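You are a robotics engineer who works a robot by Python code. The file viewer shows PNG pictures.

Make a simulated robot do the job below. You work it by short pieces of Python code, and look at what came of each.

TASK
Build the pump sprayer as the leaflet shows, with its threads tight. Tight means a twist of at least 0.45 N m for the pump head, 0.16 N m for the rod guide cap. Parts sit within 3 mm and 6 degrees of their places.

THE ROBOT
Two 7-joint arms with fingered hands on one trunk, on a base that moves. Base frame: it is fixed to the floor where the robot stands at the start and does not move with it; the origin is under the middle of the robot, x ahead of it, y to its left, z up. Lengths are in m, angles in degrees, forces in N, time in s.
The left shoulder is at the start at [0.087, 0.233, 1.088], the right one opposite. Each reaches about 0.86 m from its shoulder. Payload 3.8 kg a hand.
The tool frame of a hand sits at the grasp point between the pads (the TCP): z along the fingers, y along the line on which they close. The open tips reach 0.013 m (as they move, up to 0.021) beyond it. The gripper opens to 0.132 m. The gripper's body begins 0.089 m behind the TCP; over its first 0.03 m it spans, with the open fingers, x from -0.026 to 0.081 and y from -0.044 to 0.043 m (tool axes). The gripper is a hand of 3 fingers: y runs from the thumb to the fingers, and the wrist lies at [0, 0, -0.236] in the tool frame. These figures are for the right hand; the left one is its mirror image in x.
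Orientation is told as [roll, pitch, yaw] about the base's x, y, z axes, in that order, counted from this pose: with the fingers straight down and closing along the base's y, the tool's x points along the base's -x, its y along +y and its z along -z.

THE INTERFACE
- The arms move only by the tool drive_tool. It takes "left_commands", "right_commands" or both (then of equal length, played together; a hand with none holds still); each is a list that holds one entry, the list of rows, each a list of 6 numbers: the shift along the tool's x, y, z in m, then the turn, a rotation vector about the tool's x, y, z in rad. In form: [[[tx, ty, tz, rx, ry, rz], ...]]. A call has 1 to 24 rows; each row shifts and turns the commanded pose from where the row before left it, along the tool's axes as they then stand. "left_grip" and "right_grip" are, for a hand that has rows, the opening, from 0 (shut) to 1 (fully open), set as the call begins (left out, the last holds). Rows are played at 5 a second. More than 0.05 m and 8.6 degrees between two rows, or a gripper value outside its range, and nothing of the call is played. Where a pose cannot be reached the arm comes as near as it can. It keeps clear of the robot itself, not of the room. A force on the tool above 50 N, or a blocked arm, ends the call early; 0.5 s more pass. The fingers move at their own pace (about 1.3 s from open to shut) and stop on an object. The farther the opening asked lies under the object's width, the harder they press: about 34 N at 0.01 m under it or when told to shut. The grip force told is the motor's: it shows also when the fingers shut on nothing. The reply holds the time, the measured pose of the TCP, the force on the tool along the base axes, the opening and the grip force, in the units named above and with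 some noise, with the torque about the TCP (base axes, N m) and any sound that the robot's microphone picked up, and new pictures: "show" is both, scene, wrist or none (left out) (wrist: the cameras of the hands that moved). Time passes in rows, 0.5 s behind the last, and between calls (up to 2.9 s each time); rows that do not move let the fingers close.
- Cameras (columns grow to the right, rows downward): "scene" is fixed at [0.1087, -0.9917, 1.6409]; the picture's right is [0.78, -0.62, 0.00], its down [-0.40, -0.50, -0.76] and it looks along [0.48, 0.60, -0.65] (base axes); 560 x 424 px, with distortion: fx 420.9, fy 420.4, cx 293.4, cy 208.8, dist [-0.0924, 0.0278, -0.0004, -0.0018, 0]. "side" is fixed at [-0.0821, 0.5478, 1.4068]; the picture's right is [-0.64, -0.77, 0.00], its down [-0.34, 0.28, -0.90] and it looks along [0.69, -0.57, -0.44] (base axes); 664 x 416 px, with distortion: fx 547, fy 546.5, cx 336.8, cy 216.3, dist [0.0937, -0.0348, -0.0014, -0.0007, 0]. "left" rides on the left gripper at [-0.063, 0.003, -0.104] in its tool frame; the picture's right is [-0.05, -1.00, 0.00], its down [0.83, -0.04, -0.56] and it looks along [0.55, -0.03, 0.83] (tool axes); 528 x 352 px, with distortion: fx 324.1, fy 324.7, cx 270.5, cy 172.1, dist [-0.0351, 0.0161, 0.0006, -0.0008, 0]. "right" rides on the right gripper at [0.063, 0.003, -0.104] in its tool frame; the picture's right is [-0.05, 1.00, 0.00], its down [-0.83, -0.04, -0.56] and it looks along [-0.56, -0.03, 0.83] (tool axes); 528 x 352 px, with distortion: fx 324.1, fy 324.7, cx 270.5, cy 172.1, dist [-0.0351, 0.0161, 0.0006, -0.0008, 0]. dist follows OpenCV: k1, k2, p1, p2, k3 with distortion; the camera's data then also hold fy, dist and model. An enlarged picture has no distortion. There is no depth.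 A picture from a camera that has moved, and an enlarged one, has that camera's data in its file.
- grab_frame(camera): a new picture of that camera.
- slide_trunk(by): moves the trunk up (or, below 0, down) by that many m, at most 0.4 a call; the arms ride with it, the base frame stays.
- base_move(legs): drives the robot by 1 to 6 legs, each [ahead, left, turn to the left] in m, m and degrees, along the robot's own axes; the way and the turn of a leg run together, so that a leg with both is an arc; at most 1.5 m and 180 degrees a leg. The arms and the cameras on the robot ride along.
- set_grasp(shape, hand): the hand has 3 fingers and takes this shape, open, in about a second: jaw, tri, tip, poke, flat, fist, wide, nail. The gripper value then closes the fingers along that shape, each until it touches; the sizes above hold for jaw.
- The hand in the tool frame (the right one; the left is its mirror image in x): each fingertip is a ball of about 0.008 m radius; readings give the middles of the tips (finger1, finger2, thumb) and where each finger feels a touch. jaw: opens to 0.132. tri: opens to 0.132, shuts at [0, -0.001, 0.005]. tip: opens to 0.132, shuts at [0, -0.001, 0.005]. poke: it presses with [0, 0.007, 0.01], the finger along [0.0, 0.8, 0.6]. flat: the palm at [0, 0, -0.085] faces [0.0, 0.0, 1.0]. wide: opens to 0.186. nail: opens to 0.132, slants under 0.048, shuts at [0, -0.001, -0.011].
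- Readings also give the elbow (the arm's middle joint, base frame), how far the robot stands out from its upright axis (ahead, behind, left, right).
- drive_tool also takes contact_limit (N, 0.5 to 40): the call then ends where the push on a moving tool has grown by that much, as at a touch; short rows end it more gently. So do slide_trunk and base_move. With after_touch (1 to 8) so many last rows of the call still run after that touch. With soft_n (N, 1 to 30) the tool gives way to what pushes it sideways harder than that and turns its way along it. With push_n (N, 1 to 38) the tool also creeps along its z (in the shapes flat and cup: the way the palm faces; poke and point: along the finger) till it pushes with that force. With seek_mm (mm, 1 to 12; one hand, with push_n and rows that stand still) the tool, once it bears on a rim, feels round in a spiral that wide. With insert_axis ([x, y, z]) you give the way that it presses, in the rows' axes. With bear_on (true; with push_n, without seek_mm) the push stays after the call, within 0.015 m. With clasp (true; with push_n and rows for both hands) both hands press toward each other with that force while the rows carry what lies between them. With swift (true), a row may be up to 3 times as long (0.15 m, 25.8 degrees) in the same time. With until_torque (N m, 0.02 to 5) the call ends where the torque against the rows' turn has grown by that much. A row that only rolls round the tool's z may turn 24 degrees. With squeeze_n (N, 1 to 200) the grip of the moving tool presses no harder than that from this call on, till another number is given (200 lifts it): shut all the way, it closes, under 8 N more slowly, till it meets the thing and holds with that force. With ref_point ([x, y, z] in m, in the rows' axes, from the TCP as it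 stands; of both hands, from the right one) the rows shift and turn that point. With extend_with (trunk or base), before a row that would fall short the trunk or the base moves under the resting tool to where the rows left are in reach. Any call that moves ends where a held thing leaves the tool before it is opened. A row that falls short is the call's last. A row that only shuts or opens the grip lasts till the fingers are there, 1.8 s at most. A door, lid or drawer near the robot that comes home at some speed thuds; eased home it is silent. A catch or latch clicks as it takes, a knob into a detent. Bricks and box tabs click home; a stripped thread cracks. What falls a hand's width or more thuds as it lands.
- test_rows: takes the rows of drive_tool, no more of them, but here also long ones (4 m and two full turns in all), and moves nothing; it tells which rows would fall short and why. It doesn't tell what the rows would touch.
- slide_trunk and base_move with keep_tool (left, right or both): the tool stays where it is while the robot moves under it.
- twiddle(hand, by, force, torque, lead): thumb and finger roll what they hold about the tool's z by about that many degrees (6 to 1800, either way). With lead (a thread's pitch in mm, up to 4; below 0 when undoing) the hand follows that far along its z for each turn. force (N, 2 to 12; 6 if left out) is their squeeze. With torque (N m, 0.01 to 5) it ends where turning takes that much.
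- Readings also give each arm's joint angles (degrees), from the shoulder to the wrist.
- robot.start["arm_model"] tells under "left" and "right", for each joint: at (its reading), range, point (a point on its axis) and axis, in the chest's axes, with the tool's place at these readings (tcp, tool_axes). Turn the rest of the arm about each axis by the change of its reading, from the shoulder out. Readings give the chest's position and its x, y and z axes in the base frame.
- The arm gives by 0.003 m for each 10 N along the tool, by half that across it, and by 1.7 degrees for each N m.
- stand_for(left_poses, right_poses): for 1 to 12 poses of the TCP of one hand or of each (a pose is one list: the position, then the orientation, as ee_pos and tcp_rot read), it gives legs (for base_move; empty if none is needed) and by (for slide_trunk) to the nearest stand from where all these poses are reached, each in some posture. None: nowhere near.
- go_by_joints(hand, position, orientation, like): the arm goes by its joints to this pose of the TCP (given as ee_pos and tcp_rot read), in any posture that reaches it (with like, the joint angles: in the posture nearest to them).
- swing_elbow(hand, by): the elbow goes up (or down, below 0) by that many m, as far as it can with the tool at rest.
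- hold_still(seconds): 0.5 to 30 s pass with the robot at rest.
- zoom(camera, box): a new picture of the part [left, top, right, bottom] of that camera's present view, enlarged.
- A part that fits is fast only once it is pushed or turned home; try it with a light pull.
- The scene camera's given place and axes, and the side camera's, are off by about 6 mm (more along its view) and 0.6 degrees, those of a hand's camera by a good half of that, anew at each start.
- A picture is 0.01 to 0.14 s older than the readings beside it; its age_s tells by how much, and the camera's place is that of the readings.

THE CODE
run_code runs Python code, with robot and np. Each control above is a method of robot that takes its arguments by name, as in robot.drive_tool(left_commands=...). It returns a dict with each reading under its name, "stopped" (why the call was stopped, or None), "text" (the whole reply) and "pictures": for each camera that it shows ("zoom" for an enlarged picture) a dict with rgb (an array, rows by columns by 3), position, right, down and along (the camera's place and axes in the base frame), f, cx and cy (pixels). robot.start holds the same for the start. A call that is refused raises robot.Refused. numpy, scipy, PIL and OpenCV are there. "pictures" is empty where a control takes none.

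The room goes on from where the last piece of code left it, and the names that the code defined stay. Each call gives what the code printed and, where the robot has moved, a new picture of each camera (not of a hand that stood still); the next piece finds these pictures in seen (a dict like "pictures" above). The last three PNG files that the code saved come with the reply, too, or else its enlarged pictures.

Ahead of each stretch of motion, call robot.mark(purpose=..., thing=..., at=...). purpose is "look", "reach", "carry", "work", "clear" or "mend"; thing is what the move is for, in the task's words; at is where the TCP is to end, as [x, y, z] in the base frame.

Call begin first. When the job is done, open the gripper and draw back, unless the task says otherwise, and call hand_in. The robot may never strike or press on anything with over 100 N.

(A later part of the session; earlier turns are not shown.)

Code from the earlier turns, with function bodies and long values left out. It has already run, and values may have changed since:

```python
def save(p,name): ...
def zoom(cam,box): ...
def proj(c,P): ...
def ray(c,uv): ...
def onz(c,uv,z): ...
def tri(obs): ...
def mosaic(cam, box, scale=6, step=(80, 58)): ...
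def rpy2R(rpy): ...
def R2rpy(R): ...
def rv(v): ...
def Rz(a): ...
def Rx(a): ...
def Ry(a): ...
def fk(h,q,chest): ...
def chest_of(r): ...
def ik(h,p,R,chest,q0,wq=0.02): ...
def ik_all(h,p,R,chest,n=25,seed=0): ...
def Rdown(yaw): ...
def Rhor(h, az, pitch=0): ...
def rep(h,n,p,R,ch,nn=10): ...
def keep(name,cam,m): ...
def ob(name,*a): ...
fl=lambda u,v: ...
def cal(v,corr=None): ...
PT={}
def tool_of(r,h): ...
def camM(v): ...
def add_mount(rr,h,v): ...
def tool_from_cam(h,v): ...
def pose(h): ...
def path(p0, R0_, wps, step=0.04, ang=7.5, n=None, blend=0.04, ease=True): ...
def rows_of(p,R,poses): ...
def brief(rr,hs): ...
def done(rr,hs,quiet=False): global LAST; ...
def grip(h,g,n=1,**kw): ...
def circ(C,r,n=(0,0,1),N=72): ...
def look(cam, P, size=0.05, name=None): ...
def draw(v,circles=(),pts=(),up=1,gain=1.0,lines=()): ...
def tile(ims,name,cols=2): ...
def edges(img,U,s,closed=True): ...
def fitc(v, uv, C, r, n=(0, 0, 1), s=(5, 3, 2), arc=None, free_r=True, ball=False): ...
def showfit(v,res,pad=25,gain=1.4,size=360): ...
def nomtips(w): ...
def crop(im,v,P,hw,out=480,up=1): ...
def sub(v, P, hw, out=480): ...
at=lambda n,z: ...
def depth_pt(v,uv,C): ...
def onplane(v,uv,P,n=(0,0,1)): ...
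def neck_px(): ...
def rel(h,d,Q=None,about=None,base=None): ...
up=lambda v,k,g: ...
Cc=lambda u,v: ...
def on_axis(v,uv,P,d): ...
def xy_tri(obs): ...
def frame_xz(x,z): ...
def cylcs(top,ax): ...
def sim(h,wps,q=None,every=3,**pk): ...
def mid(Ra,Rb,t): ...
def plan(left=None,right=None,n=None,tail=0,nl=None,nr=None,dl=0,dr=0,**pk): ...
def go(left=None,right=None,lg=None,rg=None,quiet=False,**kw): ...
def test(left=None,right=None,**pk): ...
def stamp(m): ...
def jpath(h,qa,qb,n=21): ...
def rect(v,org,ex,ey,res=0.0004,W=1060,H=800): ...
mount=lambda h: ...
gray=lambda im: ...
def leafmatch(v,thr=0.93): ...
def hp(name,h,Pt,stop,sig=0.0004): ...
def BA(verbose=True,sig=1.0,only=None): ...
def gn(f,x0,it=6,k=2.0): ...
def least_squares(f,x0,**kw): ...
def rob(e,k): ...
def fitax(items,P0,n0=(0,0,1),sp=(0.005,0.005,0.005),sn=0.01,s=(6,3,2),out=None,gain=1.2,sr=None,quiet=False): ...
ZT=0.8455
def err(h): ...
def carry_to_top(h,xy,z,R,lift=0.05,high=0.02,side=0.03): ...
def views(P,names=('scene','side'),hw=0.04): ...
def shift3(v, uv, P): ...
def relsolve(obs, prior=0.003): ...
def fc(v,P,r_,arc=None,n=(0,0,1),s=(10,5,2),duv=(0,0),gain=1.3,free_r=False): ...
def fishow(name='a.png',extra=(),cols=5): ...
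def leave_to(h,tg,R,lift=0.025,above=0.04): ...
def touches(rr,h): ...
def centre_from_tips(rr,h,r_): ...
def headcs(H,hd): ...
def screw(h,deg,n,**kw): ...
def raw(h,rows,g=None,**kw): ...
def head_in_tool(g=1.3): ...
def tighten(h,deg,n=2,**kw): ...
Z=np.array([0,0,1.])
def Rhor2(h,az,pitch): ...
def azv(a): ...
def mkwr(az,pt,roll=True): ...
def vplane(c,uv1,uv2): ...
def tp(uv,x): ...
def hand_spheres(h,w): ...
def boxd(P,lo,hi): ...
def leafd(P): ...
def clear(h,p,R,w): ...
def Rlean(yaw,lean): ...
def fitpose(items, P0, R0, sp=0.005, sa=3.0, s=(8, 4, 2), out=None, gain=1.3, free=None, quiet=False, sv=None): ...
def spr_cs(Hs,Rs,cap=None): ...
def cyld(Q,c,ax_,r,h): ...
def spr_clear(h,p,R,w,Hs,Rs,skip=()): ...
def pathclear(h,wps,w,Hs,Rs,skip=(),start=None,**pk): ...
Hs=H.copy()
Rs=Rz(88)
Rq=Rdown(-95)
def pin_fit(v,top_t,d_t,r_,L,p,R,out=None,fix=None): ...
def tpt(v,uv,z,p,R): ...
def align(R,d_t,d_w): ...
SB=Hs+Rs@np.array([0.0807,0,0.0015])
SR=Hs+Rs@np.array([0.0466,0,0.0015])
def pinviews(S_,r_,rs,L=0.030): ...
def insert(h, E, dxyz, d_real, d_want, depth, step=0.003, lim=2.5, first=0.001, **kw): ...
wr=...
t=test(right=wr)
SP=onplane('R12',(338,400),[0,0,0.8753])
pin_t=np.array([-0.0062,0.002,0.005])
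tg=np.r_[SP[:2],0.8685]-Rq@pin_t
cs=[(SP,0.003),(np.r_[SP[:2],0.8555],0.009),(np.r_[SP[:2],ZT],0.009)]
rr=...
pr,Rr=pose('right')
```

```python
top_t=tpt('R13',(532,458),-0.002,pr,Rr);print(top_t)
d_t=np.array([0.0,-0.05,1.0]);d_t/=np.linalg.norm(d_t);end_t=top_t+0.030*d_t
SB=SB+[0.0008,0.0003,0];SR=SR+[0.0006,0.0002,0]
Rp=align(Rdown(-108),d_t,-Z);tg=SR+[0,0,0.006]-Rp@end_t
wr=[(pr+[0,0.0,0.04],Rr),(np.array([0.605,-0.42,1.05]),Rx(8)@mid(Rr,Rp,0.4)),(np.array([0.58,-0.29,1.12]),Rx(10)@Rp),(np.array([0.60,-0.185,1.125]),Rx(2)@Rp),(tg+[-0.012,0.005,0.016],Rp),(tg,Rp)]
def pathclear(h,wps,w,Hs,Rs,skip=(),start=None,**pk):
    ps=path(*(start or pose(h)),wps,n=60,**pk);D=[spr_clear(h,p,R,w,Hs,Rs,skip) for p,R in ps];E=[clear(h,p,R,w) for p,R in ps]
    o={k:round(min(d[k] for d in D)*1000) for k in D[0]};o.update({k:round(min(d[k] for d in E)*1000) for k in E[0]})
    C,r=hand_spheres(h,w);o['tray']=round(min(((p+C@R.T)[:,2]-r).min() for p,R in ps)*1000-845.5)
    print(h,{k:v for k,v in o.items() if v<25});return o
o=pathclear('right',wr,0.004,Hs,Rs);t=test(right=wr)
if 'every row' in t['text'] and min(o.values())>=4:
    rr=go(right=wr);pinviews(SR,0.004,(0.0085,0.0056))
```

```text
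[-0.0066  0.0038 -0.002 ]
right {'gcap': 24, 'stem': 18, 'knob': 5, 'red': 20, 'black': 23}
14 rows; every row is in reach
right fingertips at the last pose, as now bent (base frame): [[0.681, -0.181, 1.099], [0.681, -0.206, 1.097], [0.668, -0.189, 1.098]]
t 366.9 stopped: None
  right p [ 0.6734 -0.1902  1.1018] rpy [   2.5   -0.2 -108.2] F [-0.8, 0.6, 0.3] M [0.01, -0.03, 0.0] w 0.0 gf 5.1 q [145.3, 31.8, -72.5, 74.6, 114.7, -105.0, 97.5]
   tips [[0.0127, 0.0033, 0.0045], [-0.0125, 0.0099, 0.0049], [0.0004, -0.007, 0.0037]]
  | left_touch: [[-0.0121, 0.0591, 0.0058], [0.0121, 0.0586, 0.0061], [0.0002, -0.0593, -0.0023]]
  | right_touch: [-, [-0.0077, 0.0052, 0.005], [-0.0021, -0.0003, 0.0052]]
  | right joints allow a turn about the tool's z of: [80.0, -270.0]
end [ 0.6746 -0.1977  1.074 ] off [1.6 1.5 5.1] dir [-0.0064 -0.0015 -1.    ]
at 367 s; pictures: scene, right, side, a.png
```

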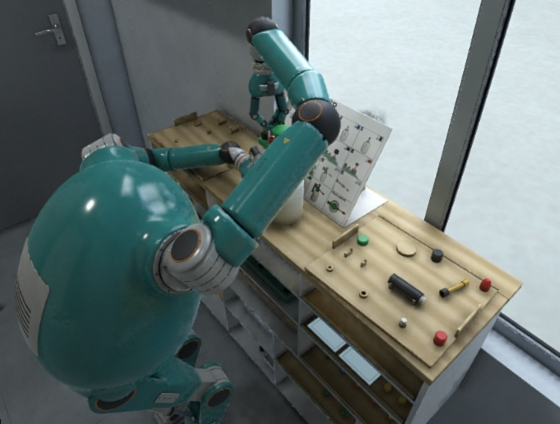

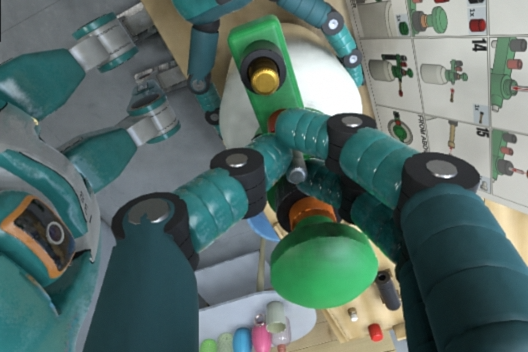

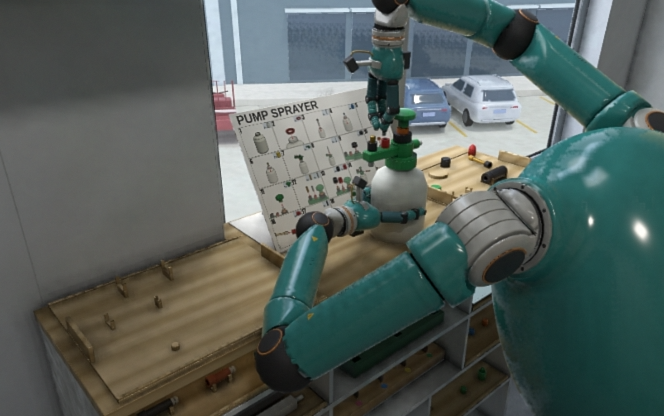

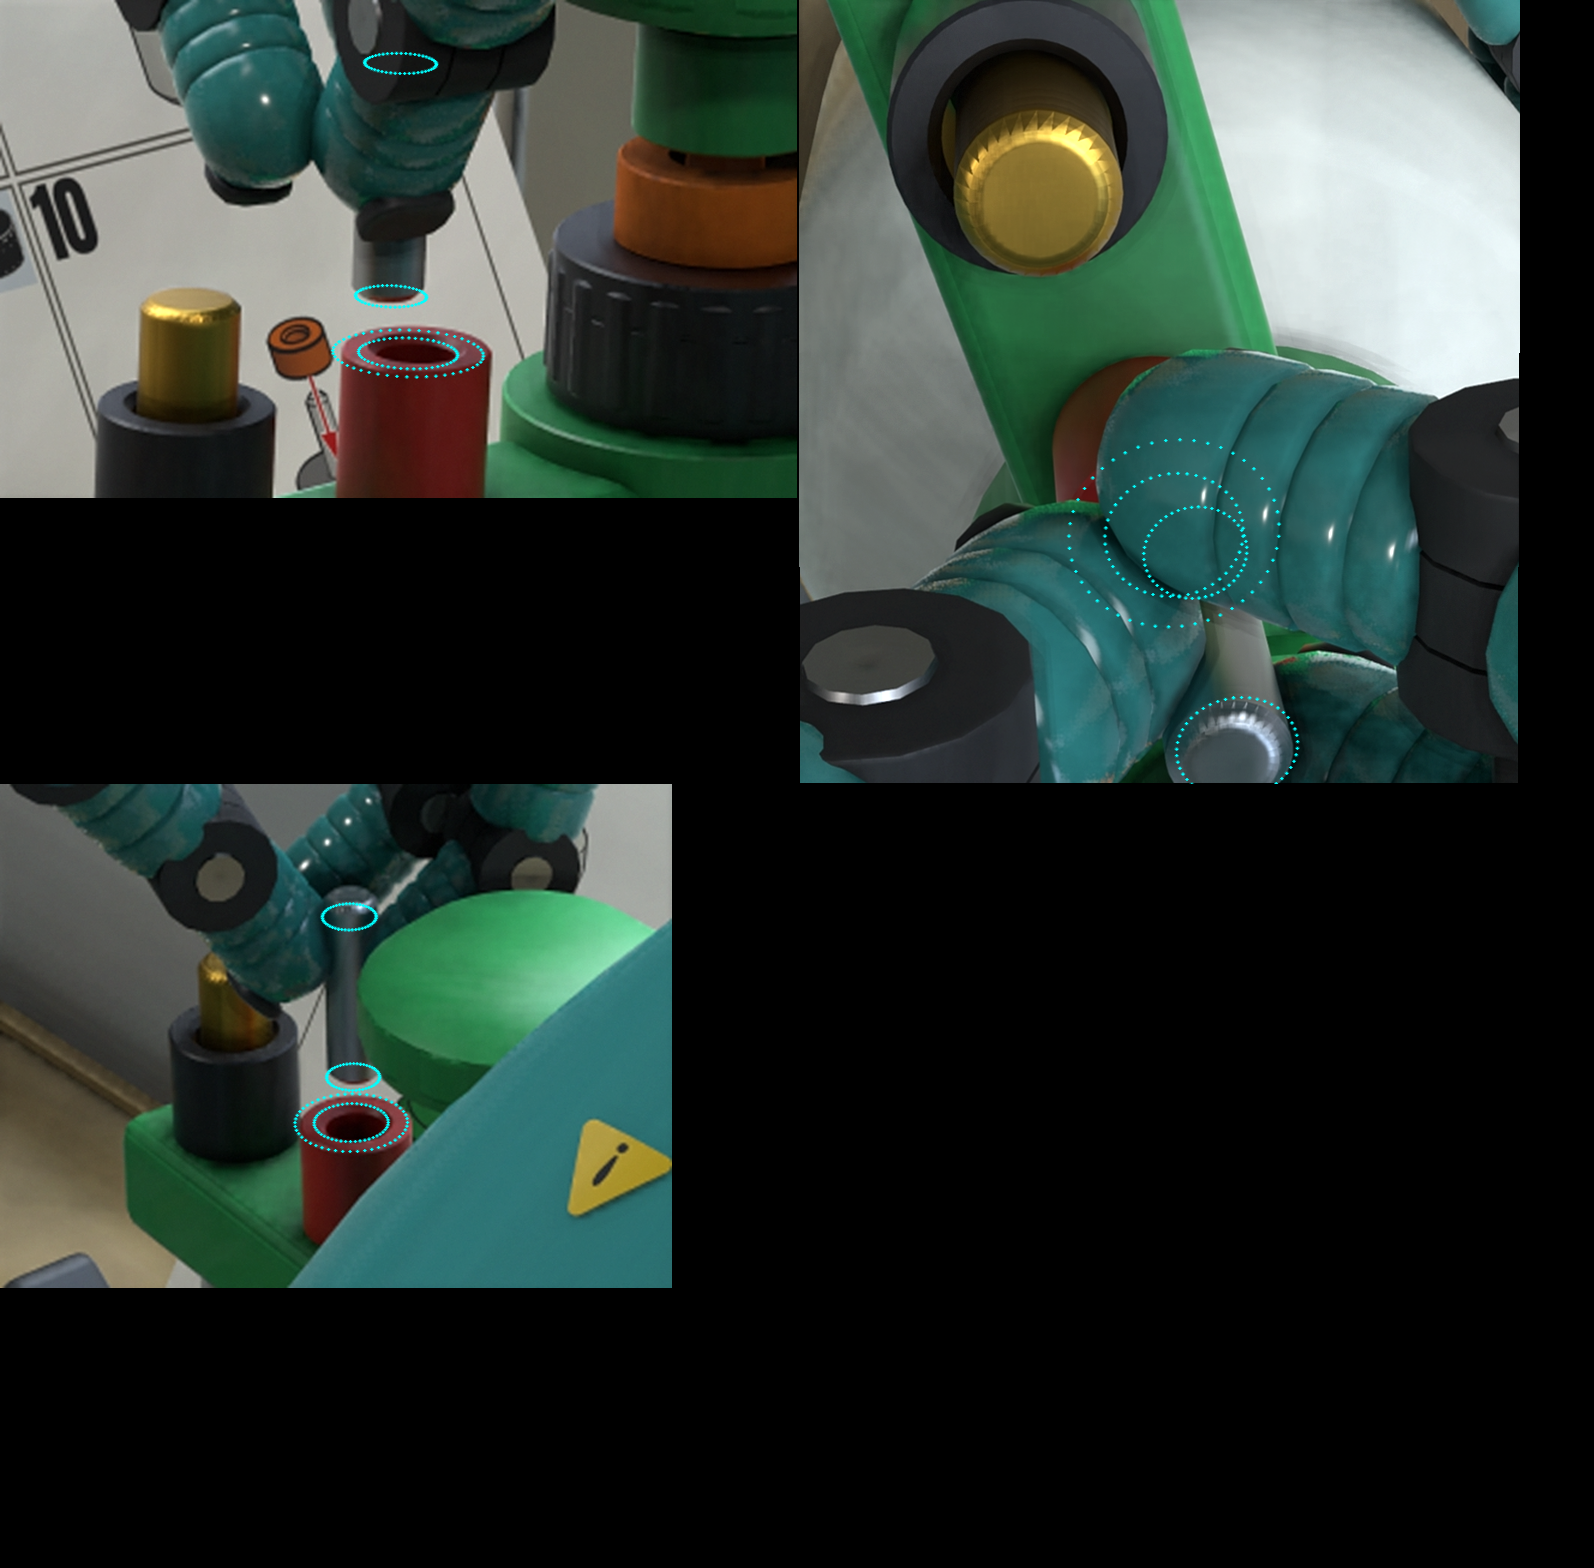

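```python
pr,Rr=pose('right');E=pr+Rr@end_t
rr=insert('right',E,[-0.0019,-0.00285,0],-Z,-Z,0.018)
look('side',SR+0.008*Z,0.045,'sdA');look('scene',SR+0.008*Z,0.045,'scA')
tile([draw('sdA',up=1.2,gain=1.3),draw('scA',up=1.2,gain=1.4)],'a.png')
```

```text
t 368.6 stopped: None
  right p [ 0.672  -0.1933  1.0835] rpy [   2.6   -0.  -108.3] F [-0.7, 0.4, -0.1] M [0.01, -0.02, -0.01] w 0.0 gf 4.9 q [144.8, 33.1, -74.2, 78.3, 115.1, -102.2, 98.8]
   tips [[0.0127, 0.0033, 0.0045], [-0.0125, 0.0099, 0.0049], [0.0004, -0.007, 0.0037]]
  | left_touch: [[-0.0117, 0.0592, 0.0065], [0.0119, 0.0586, 0.0066], [0.0001, -0.0596, -0.0017]]
  | right_touch: [-, [-0.0083, 0.0047, 0.0058], [-0.002, -0.0009, 0.0053]]
  | right joints allow a turn about the tool's z of: [90.0, -270.0]
  went along 18.3 mm
at 369 s; pictures: scene, right, side, a.png
```

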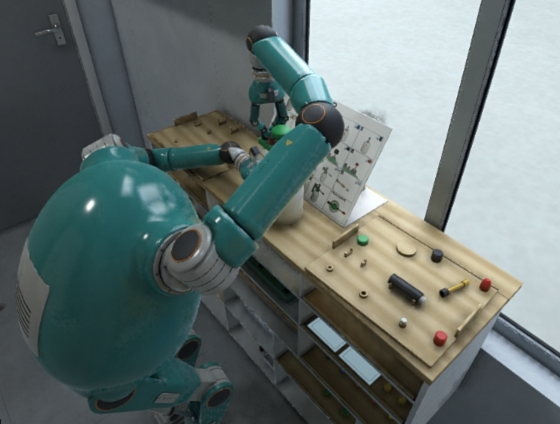

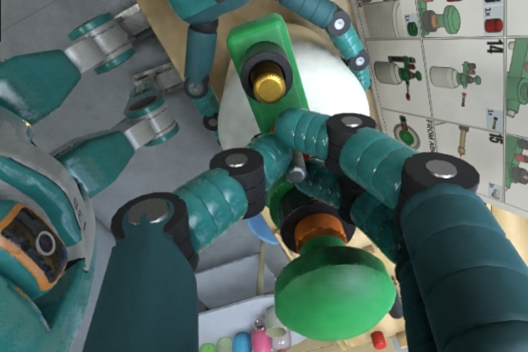

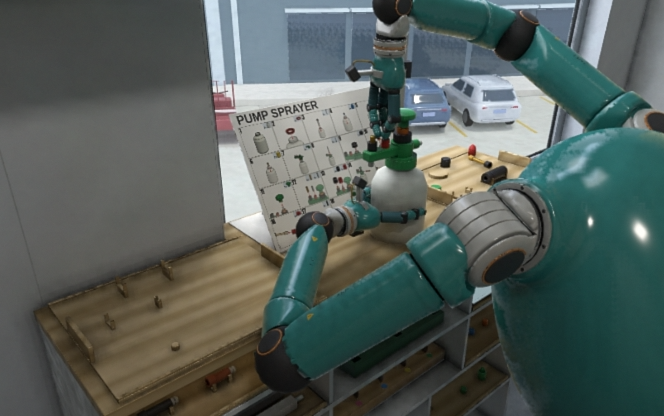

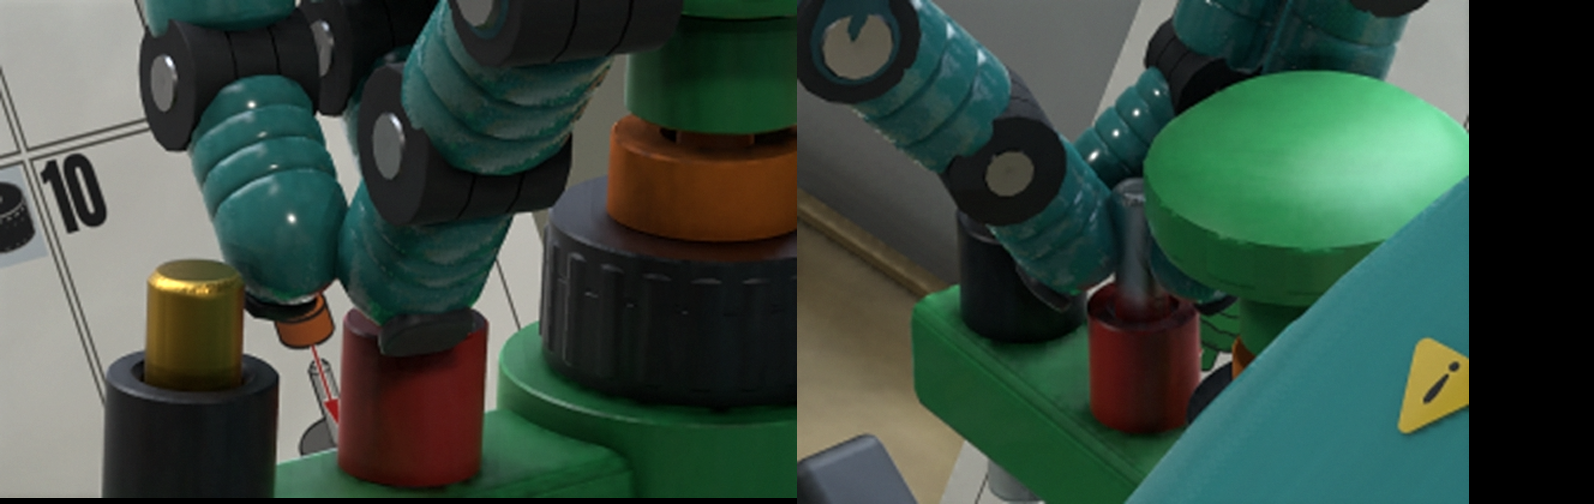

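```python
rr=grip('right',0.016/0.132,n=2)
bs=dict(robot.grab_frame(camera='scene')['pictures']['scene']);bs['cam']='scene';bd=dict(robot.grab_frame(camera='side')['pictures']['side']);bd['cam']='side'
n1,p1=vplane(cal(bs),(471,0),(427,222))
for uv in [((393,10),(392,100)),((552,10),(543,140))]:
    n2,p2=vplane(cal(bd),*uv)
    for z in (0.9,1.2):
        print(np.linalg.solve(np.array([n1[:2],n2[:2]]),[n1@p1-n1[2]*z,n2@p2-n2[2]*z]))
print([onplane(bs,uv,[0,0,0.841]).round(3) for uv in [(427,224),(390,197),(522,285),(440,380)]])
look('side',SR+0.008*Z,0.045,'sdA');look('scene',SR+0.008*Z,0.045,'scA')
BC=PT['blackcap'];look('scene',BC+[-0.03,-0.07,0],0.16,'scT')
tile([draw('sdA',up=1.0,gain=1.3),draw('scA',up=1.0,gain=1.4),draw('scT',[(BC,0.012)],up=1.6)],'a.png')
```

```text
t 370.0 stopped: None
  right p [ 0.6719 -0.1933  1.0837] rpy [   2.6   -0.  -108.3] F [0.3, 0.6, 0.2] M [-0.02, 0.0, 0.02] w 0.0163 gf 0.0 q [144.8, 33.1, -74.2, 78.2, 115.1, -102.3, 98.8]
   tips [[0.012, 0.0146, 0.0052], [-0.0121, 0.0171, 0.0053], [0.0002, -0.0165, 0.0039]]
  | left_mean force: [0.31, -0.1, -0.05]
  | left_touch: [[-0.0113, 0.0583, 0.0053], [0.0122, 0.0592, 0.0058], [-0.0004, -0.0587, -0.0018]]
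  | right_mean force: [0.13, -0.14, -0.29]
  | right joints allow a turn about the tool's z of: [90.0, -270.0]
[ 0.9765 -0.5294]
[ 0.9774 -0.5115]
[ 0.6274 -0.7313]
[ 0.6489 -0.7014]
[array([ 0.967, -0.54 ,  0.841]), array([ 0.977, -0.39 ,  0.841]), array([ 0.973, -0.835,  0.841]), array([ 0.605, -0.856,  0.841])]
at 370 s; pictures: scene, right, side, a.png
```

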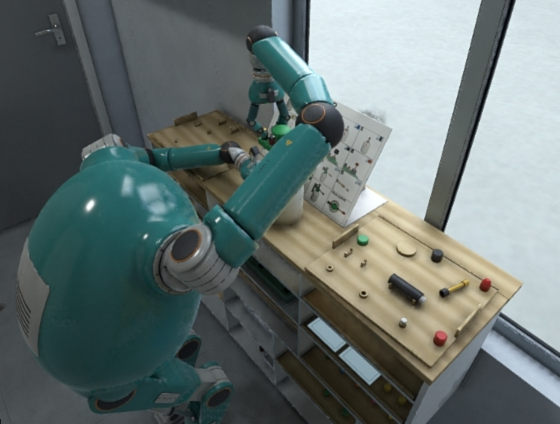

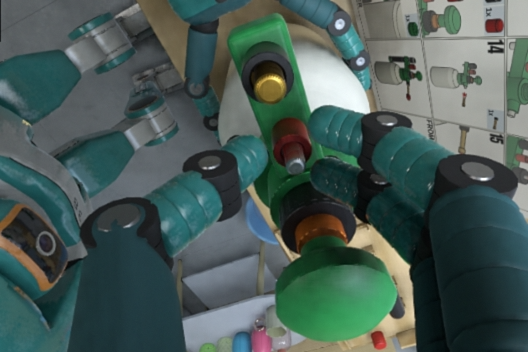

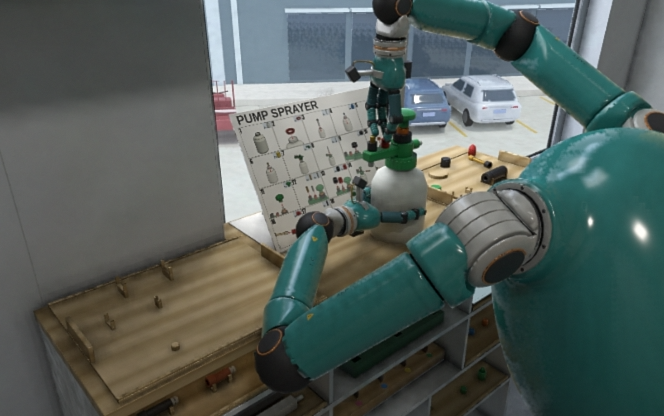

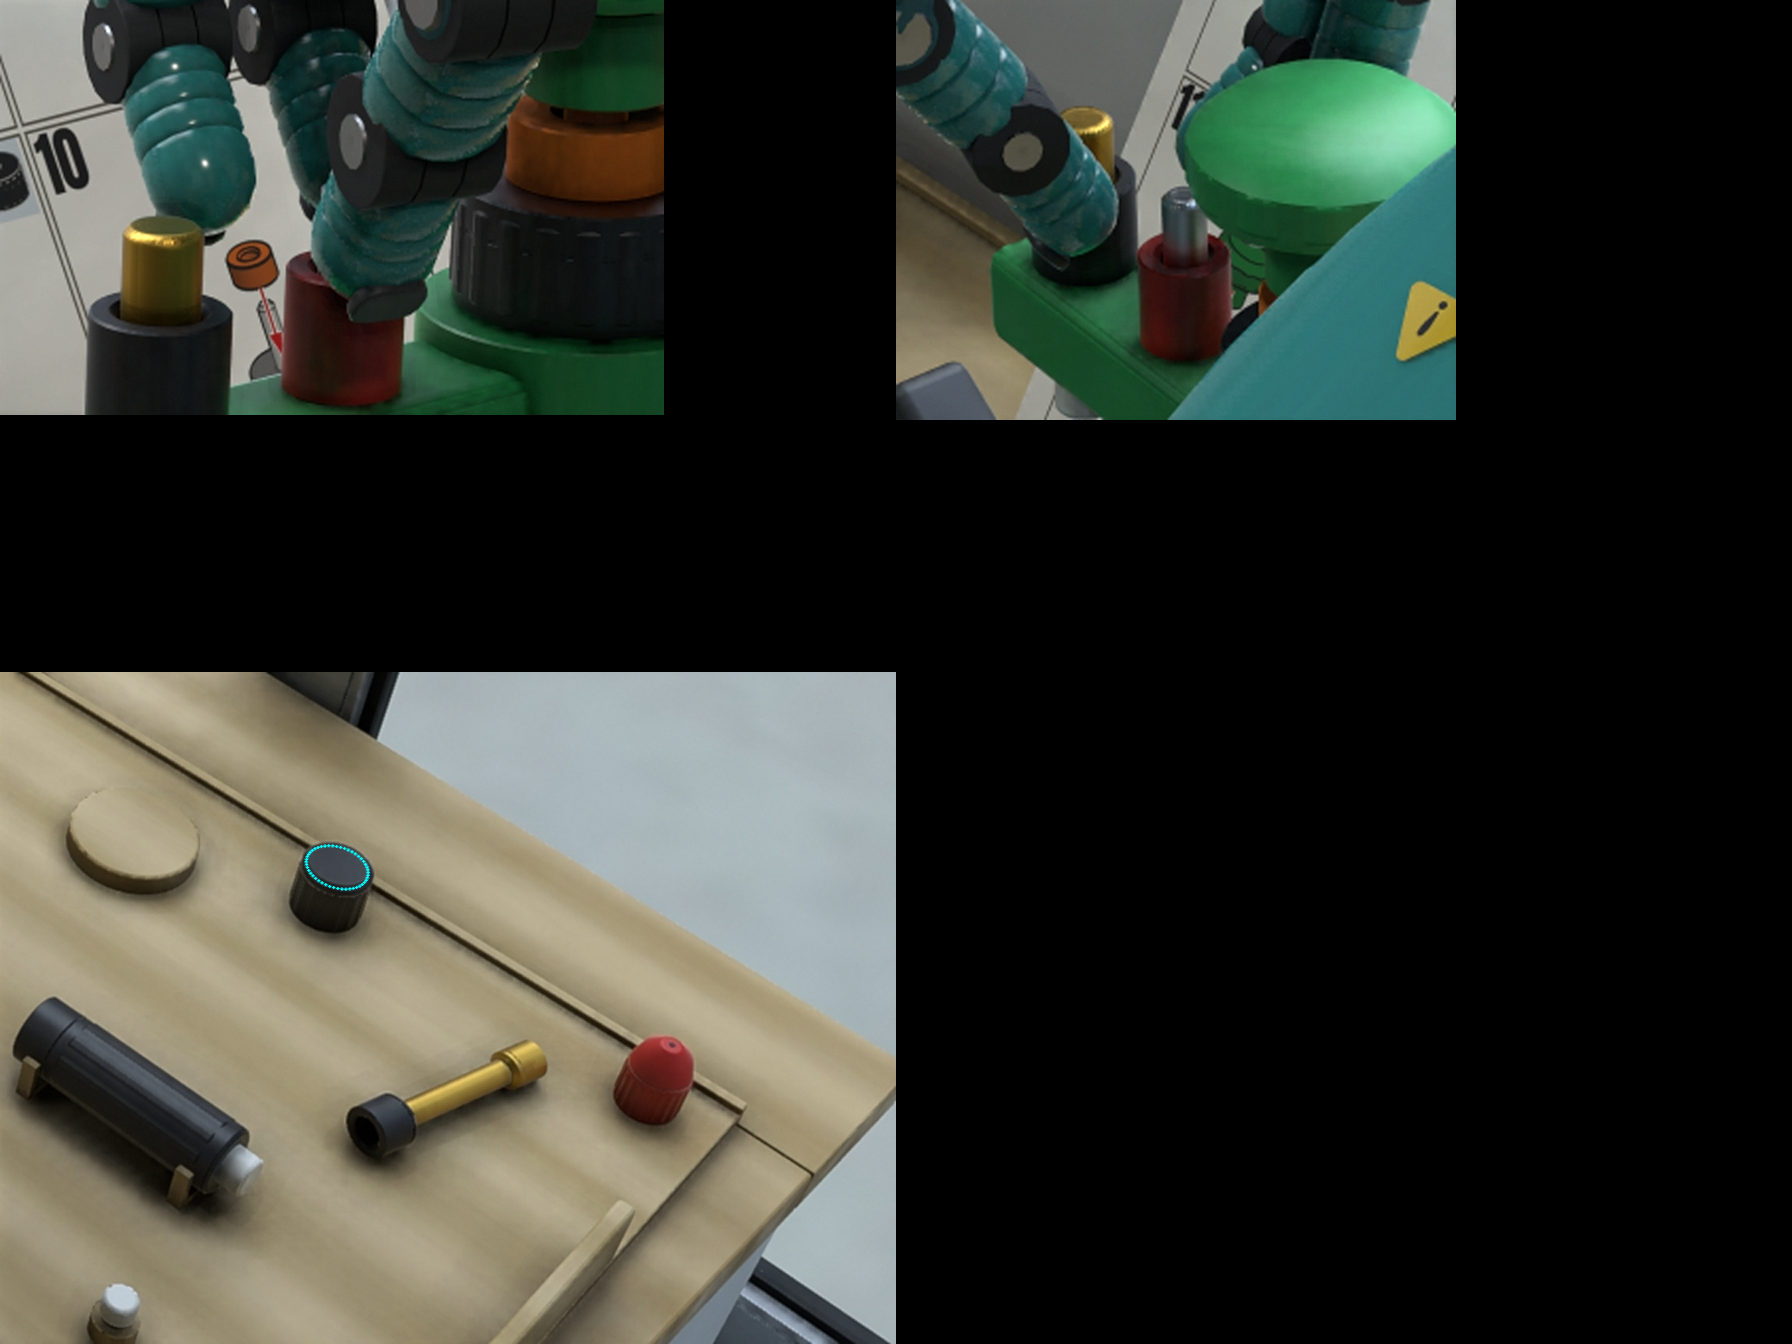

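```python
robot.mark(purpose='reach',thing='black cap',at=[float(BC[0]),float(BC[1]),0.8665])
pr,Rr=pose('right');tg=np.r_[BC[:2],0.8665]-0.0015*Rq[:,1]
wr=[(pr+[0,0.004,0.03],Rr),(np.array([0.60,-0.18,1.125]),Rx(2)@Rr),(np.array([0.578,-0.30,1.11]),Rx(10)@Rr),(np.array([0.68,-0.50,1.02]),Rx(5)@Rq),(tg+[-0.03,0.02,0.08],Rq),(tg+[0,0,0.025],Rq)]
o=pathclear('right',wr,0.03,Hs,Rs);t=test(right=wr)
if 'every row' in t['text'] and min(o.values())>=2:
    rr=go(right=wr,rg=0.038/0.132)
    keep('R14','right',mosaic('right',[20,40,400,300],3));pr,Rr=pose('right')
    save(draw('R14',[(BC,0.012),(np.r_[BC[:2],ZT],0.0135),(PT['nozzle'],0.004),(np.r_[PT['nozzle'][:2],ZT],0.013)]),'a.png')
```

```text
right {'gcap': 16, 'stem': 18, 'knob': 4, 'red': 13, 'black': 18}
20 rows; every row is in reach
right fingertips at the last pose, as now bent (base frame): [[0.886, -0.632, 0.889], [0.886, -0.656, 0.888], [0.854, -0.642, 0.89]]
t 374.5 stopped: None
  right p [ 0.8687 -0.6424  0.8942] rpy [ -0.2  -0.1 -94.7] F [0.0, -0.5, 0.0] M [0.03, -0.01, 0.01] w 0.0374 gf 0.1 q [110.1, 66.3, -73.9, 54.3, 95.1, -93.8, 17.9]
   tips [[0.0124, 0.0264, 0.0047], [-0.0119, 0.0261, 0.0059], [0.0006, -0.0281, 0.0041]]
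  | left_touch: [[-0.0121, 0.0596, 0.0067], [0.0125, 0.0593, 0.006], [0.0004, -0.058, -0.0019]]
  | right joints allow a turn about the tool's z of: [150.0, -190.0]
at 374 s; pictures: scene, right, side, a.png
```

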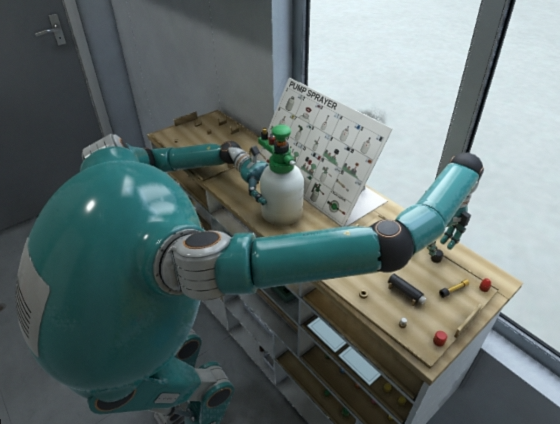

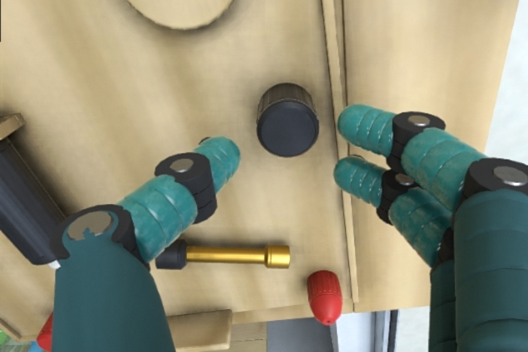

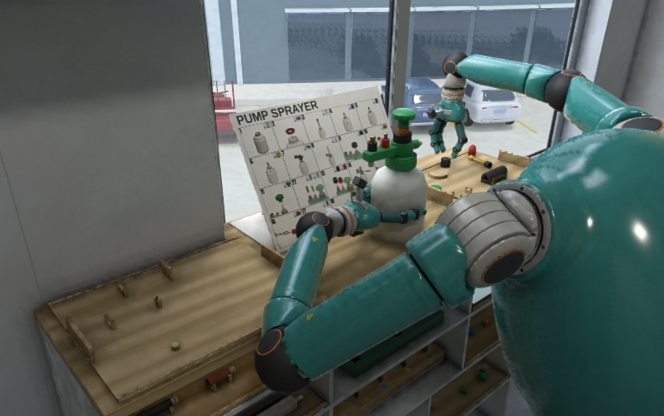

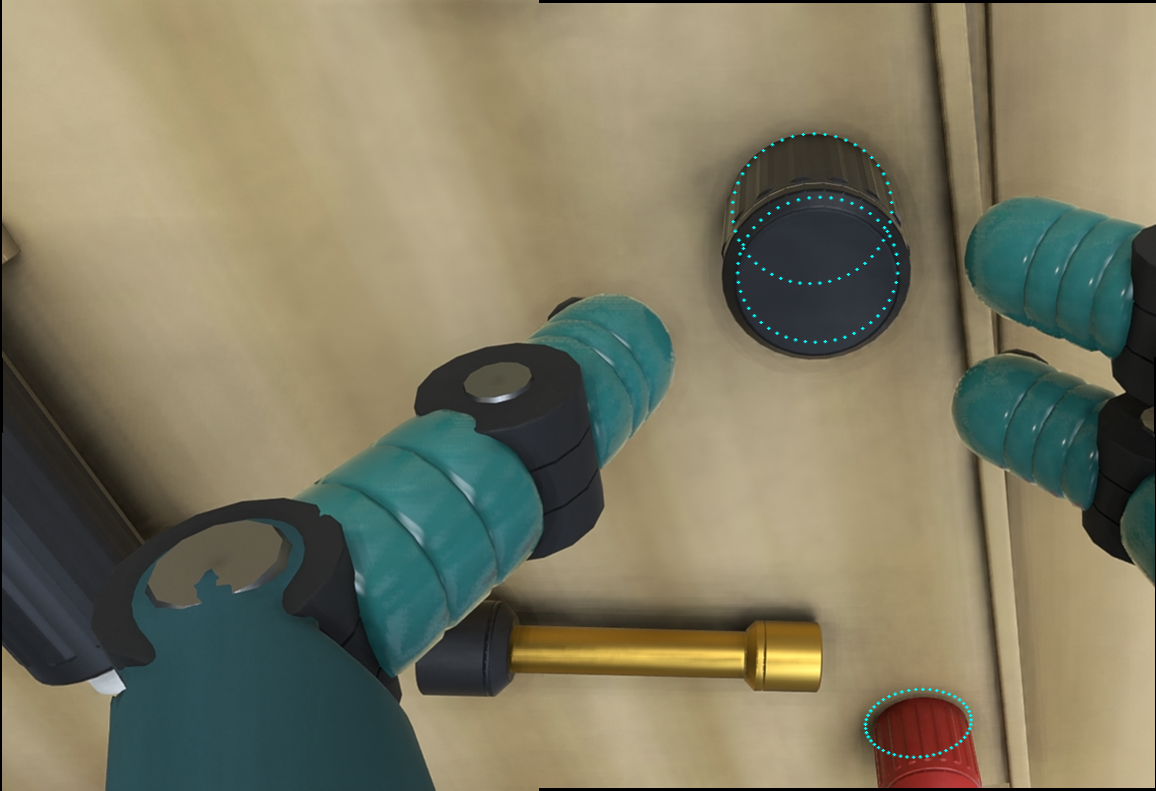

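```python
keep('R15','right',mosaic('right',[140,220,360,335],5))
BC=BC+[0,-0.0006,0];tg=np.r_[BC[:2],0.8665]-0.0012*Rq[:,1]
rr=go(right=[(tg,Rq)],n=3)
rr=grip('right',0,squeeze_n=18);c_=centre_from_tips(rr,'right',0.014);print(c_)
pr,Rr=pose('right');end_t=np.array([c_[0],c_[1],pr[2]-ZT]);d_t=Rr.T@-Z;print(end_t)
robot.mark(purpose='carry',thing='black cap',at=[0.674,-0.165,1.08])
Rp=align(Rdown(-95),d_t,-Z);tg=SB+[0,0,0.017]-Rp@end_t
wr=[(pr+[0,0.0,0.05],Rr),(np.array([0.70,-0.52,1.03]),Rx(6)@Rp),(np.array([0.59,-0.33,1.125]),Rx(12)@Rp),(np.array([0.60,-0.185,1.13]),Rx(4)@Rp),(tg+[-0.012,0.002,0.014],Rp),(tg,Rp)]
o=pathclear('right',wr,0.022,Hs,Rs);t=test(right=wr)
def capviews(S_,rs,r_,L):
    pr,Rr=pose('right');E=pr+Rr@end_t;d=Rr@d_t;print('end',E,'off',((E-S_)*1000).round(1),'dir',d)
    look('side',S_+0.015*Z,0.05,'sdA');look('scene',S_+0.015*Z,0.05,'scA');keep('RA','right',mosaic('right',[215,30,355,200],4))
    cs=[(S_,rs),(S_-0.018*Z,rs),(E,r_,d),(E-L*d,r_,d)]
    tile([draw('sdA',cs,up=1.2,gain=1.5),draw('scA',cs,up=1.2,gain=1.5),draw('RA',cs,gain=1.4)],'a.png')
if 'every row' in t['text'] and min(o.values())>=4 and len(touches(rr,'right'))==3:
    rr=go(right=wr);capviews(SB,0.0097,0.0137,0.022)
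```

```text
t 375.4 stopped: None
  right p [ 0.8698 -0.6429  0.8655] rpy [ -0.   -0.1 -95.1] F [0.3, -0.6, -0.1] M [0.02, 0.04, -0.04] w 0.0374 gf 0.1 q [107.1, 65.8, -73.6, 55.0, 94.5, -91.0, 18.8]
   tips [[0.0124, 0.0264, 0.0047], [-0.0119, 0.0261, 0.0059], [0.0006, -0.0281, 0.0041]]
  | left_touch: [[-0.012, 0.059, 0.0061], [0.0122, 0.0596, 0.006], [0.0007, -0.0586, -0.002]]
  | right joints allow a turn about the tool's z of: [150.0, -190.0]
t 376.7 stopped: None
  right p [ 0.8698 -0.643   0.8658] rpy [ -0.   -0.1 -95.1] F [0.6, 0.4, -0.2] M [0.0, -0.01, -0.01] w 0.0186 gf 12.7 q [107.2, 65.8, -73.6, 55.0, 94.5, -91.0, 18.8]
   tips [[0.0123, 0.0166, 0.0046], [-0.0122, 0.0163, 0.0053], [-0.0004, -0.0189, 0.0039]]
  | left_mean force: [-0.02, 0.0, 0.23]
  | left_touch: [[-0.0122, 0.0585, 0.0055], [0.0117, 0.0592, 0.0061], [0.0003, -0.0585, -0.0022]]
  | right_mean force: [-0.19, -0.1, -0.1]
  | right_touch: [[0.0084, 0.0119, 0.0048], [-0.007, 0.0115, 0.0049], [-0.0015, -0.0128, 0.0038]]
  | right joints allow a turn about the tool's z of: [150.0, -190.0]
[ 0.0002  0.0015 -0.0022]
[0.0002 0.0015 0.0203]
right {'knob': 18, 'tray': 14}
20 rows; every row is in reach
right fingertips at the last pose, as now bent (base frame): [[0.69, -0.155, 1.101], [0.688, -0.179, 1.101], [0.654, -0.164, 1.102]]
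t 381.2 stopped: None
  right p [ 0.6716 -0.1655  1.1055] rpy [  0.1  -0.2 -95. ] F [0.5, -0.2, -0.2] M [0.01, 0.0, -0.01] w 0.0187 gf 18.2 q [147.0, 27.2, -73.0, 67.3, 116.5, -105.5, 82.4]
   tips [[0.0123, 0.0166, 0.0046], [-0.0122, 0.0163, 0.0053], [-0.0004, -0.0189, 0.0039]]
  | left_touch: [[-0.0115, 0.0594, 0.0056], [0.0123, 0.0589, 0.0056], [0.0, -0.0583, -0.0023]]
  | right_touch: [[0.0092, 0.0121, 0.0052], [-0.0081, 0.0105, 0.0046], [-0.0009, -0.0131, 0.0042]]
  | right joints allow a turn about the tool's z of: [100.0, -250.0]
end [ 0.6731 -0.1654  1.0852] off [-1.2 -0.4 16.3] dir [ 0.0023 -0.0018 -1.    ]
at 381 s; pictures: scene, right, side, a.png
```

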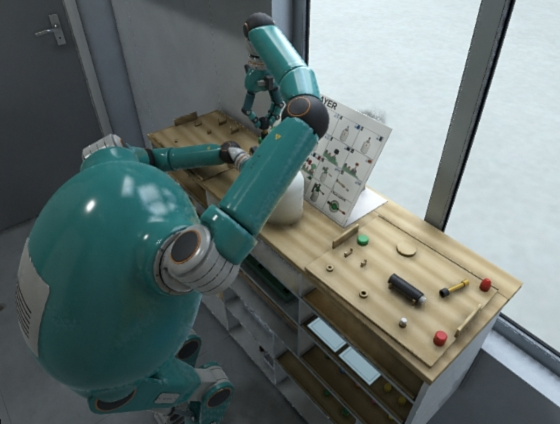

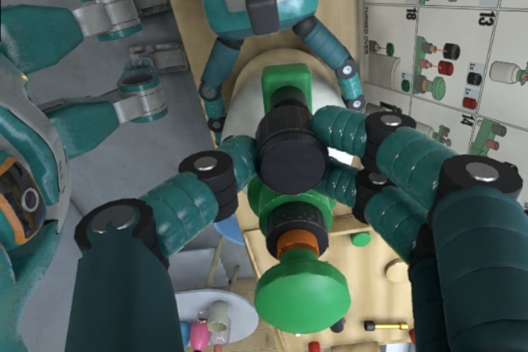

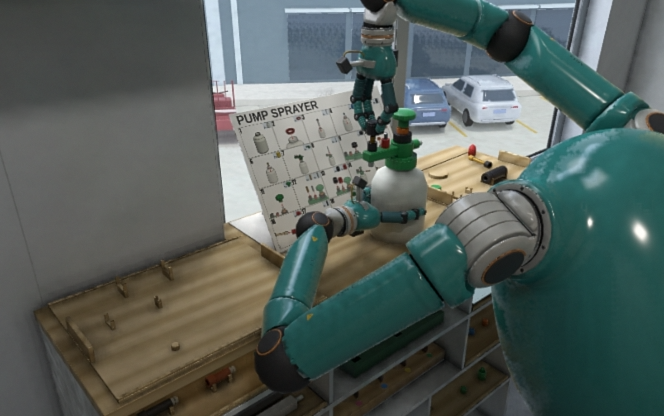

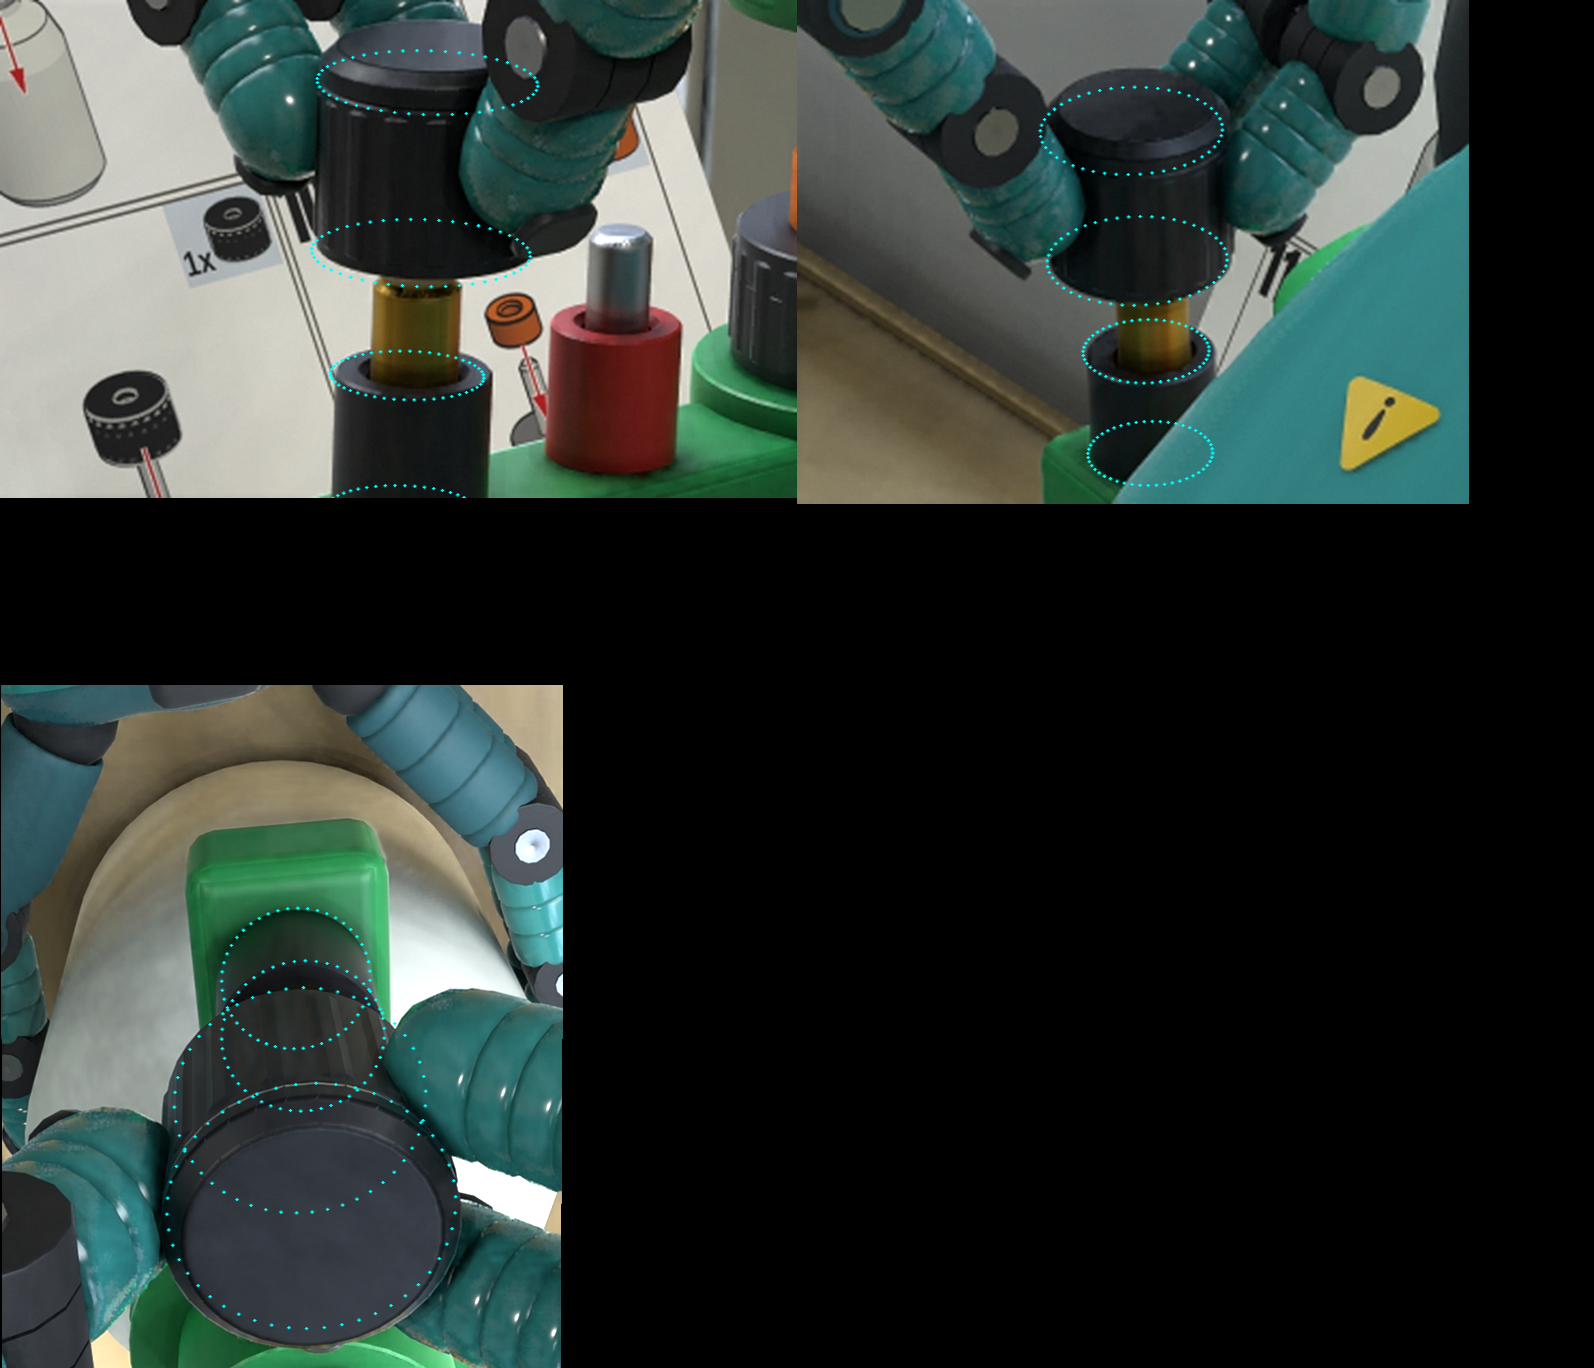

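```python
robot.mark(purpose='work',thing='black cap',at=[0.674,-0.165,1.08])
pr,Rr=pose('right');E=pr+Rr@end_t
rr=insert('right',E,[0.0009,0.00045,0],-Z,-Z,0.029,step=0.0035,lim=6)
print(rr['left_ft_force'],rr['left_moment'])
look('side',SB+0.004*Z,0.05,'sdA');look('scene',SB+0.004*Z,0.05,'scA')
tile([draw('sdA',up=1.2,gain=1.5),draw('scA',up=1.2,gain=1.5)],'a.png')
```

```text
t 383.4 stopped: stopped in row 8 (right hand): the force on the tool changed by as much as was asked; the commanded pose now lies on the row's line, as far along as the tool got
  right p [ 0.6732 -0.1639  1.0886] rpy [  0.3  -0.2 -95. ] F [-0.1, 0.5, 2.6] M [-0.02, -0.02, 0.02] w 0.0187 gf 17.8 q [145.3, 27.4, -73.2, 69.7, 115.3, -103.8, 83.6]
   tips [[0.0123, 0.0166, 0.0046], [-0.0122, 0.0154, 0.0048], [-0.0004, -0.0189, 0.0039]]
  | left_touch: [[-0.0126, 0.059, 0.0059], [0.012, 0.0592, 0.0065], [0.0004, -0.0586, -0.0017]]
  | right_touch: [[0.009, 0.0115, 0.0044], [-0.008, 0.0107, 0.0054], [-0.0008, -0.0134, 0.0042]]
  | right joints allow a turn about the tool's z of: [100.0, -260.0]
  | stopped in row 8 (right hand): the force on the tool changed by as much as was asked; the commanded pose now lies on the row's line, as far along as the tool got
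  went along 16.9 mm
[-0.8, -0.7, 0.2] [0.03, -0.01, 0.02]
at 383 s; pictures: scene, right, side, a.png
```

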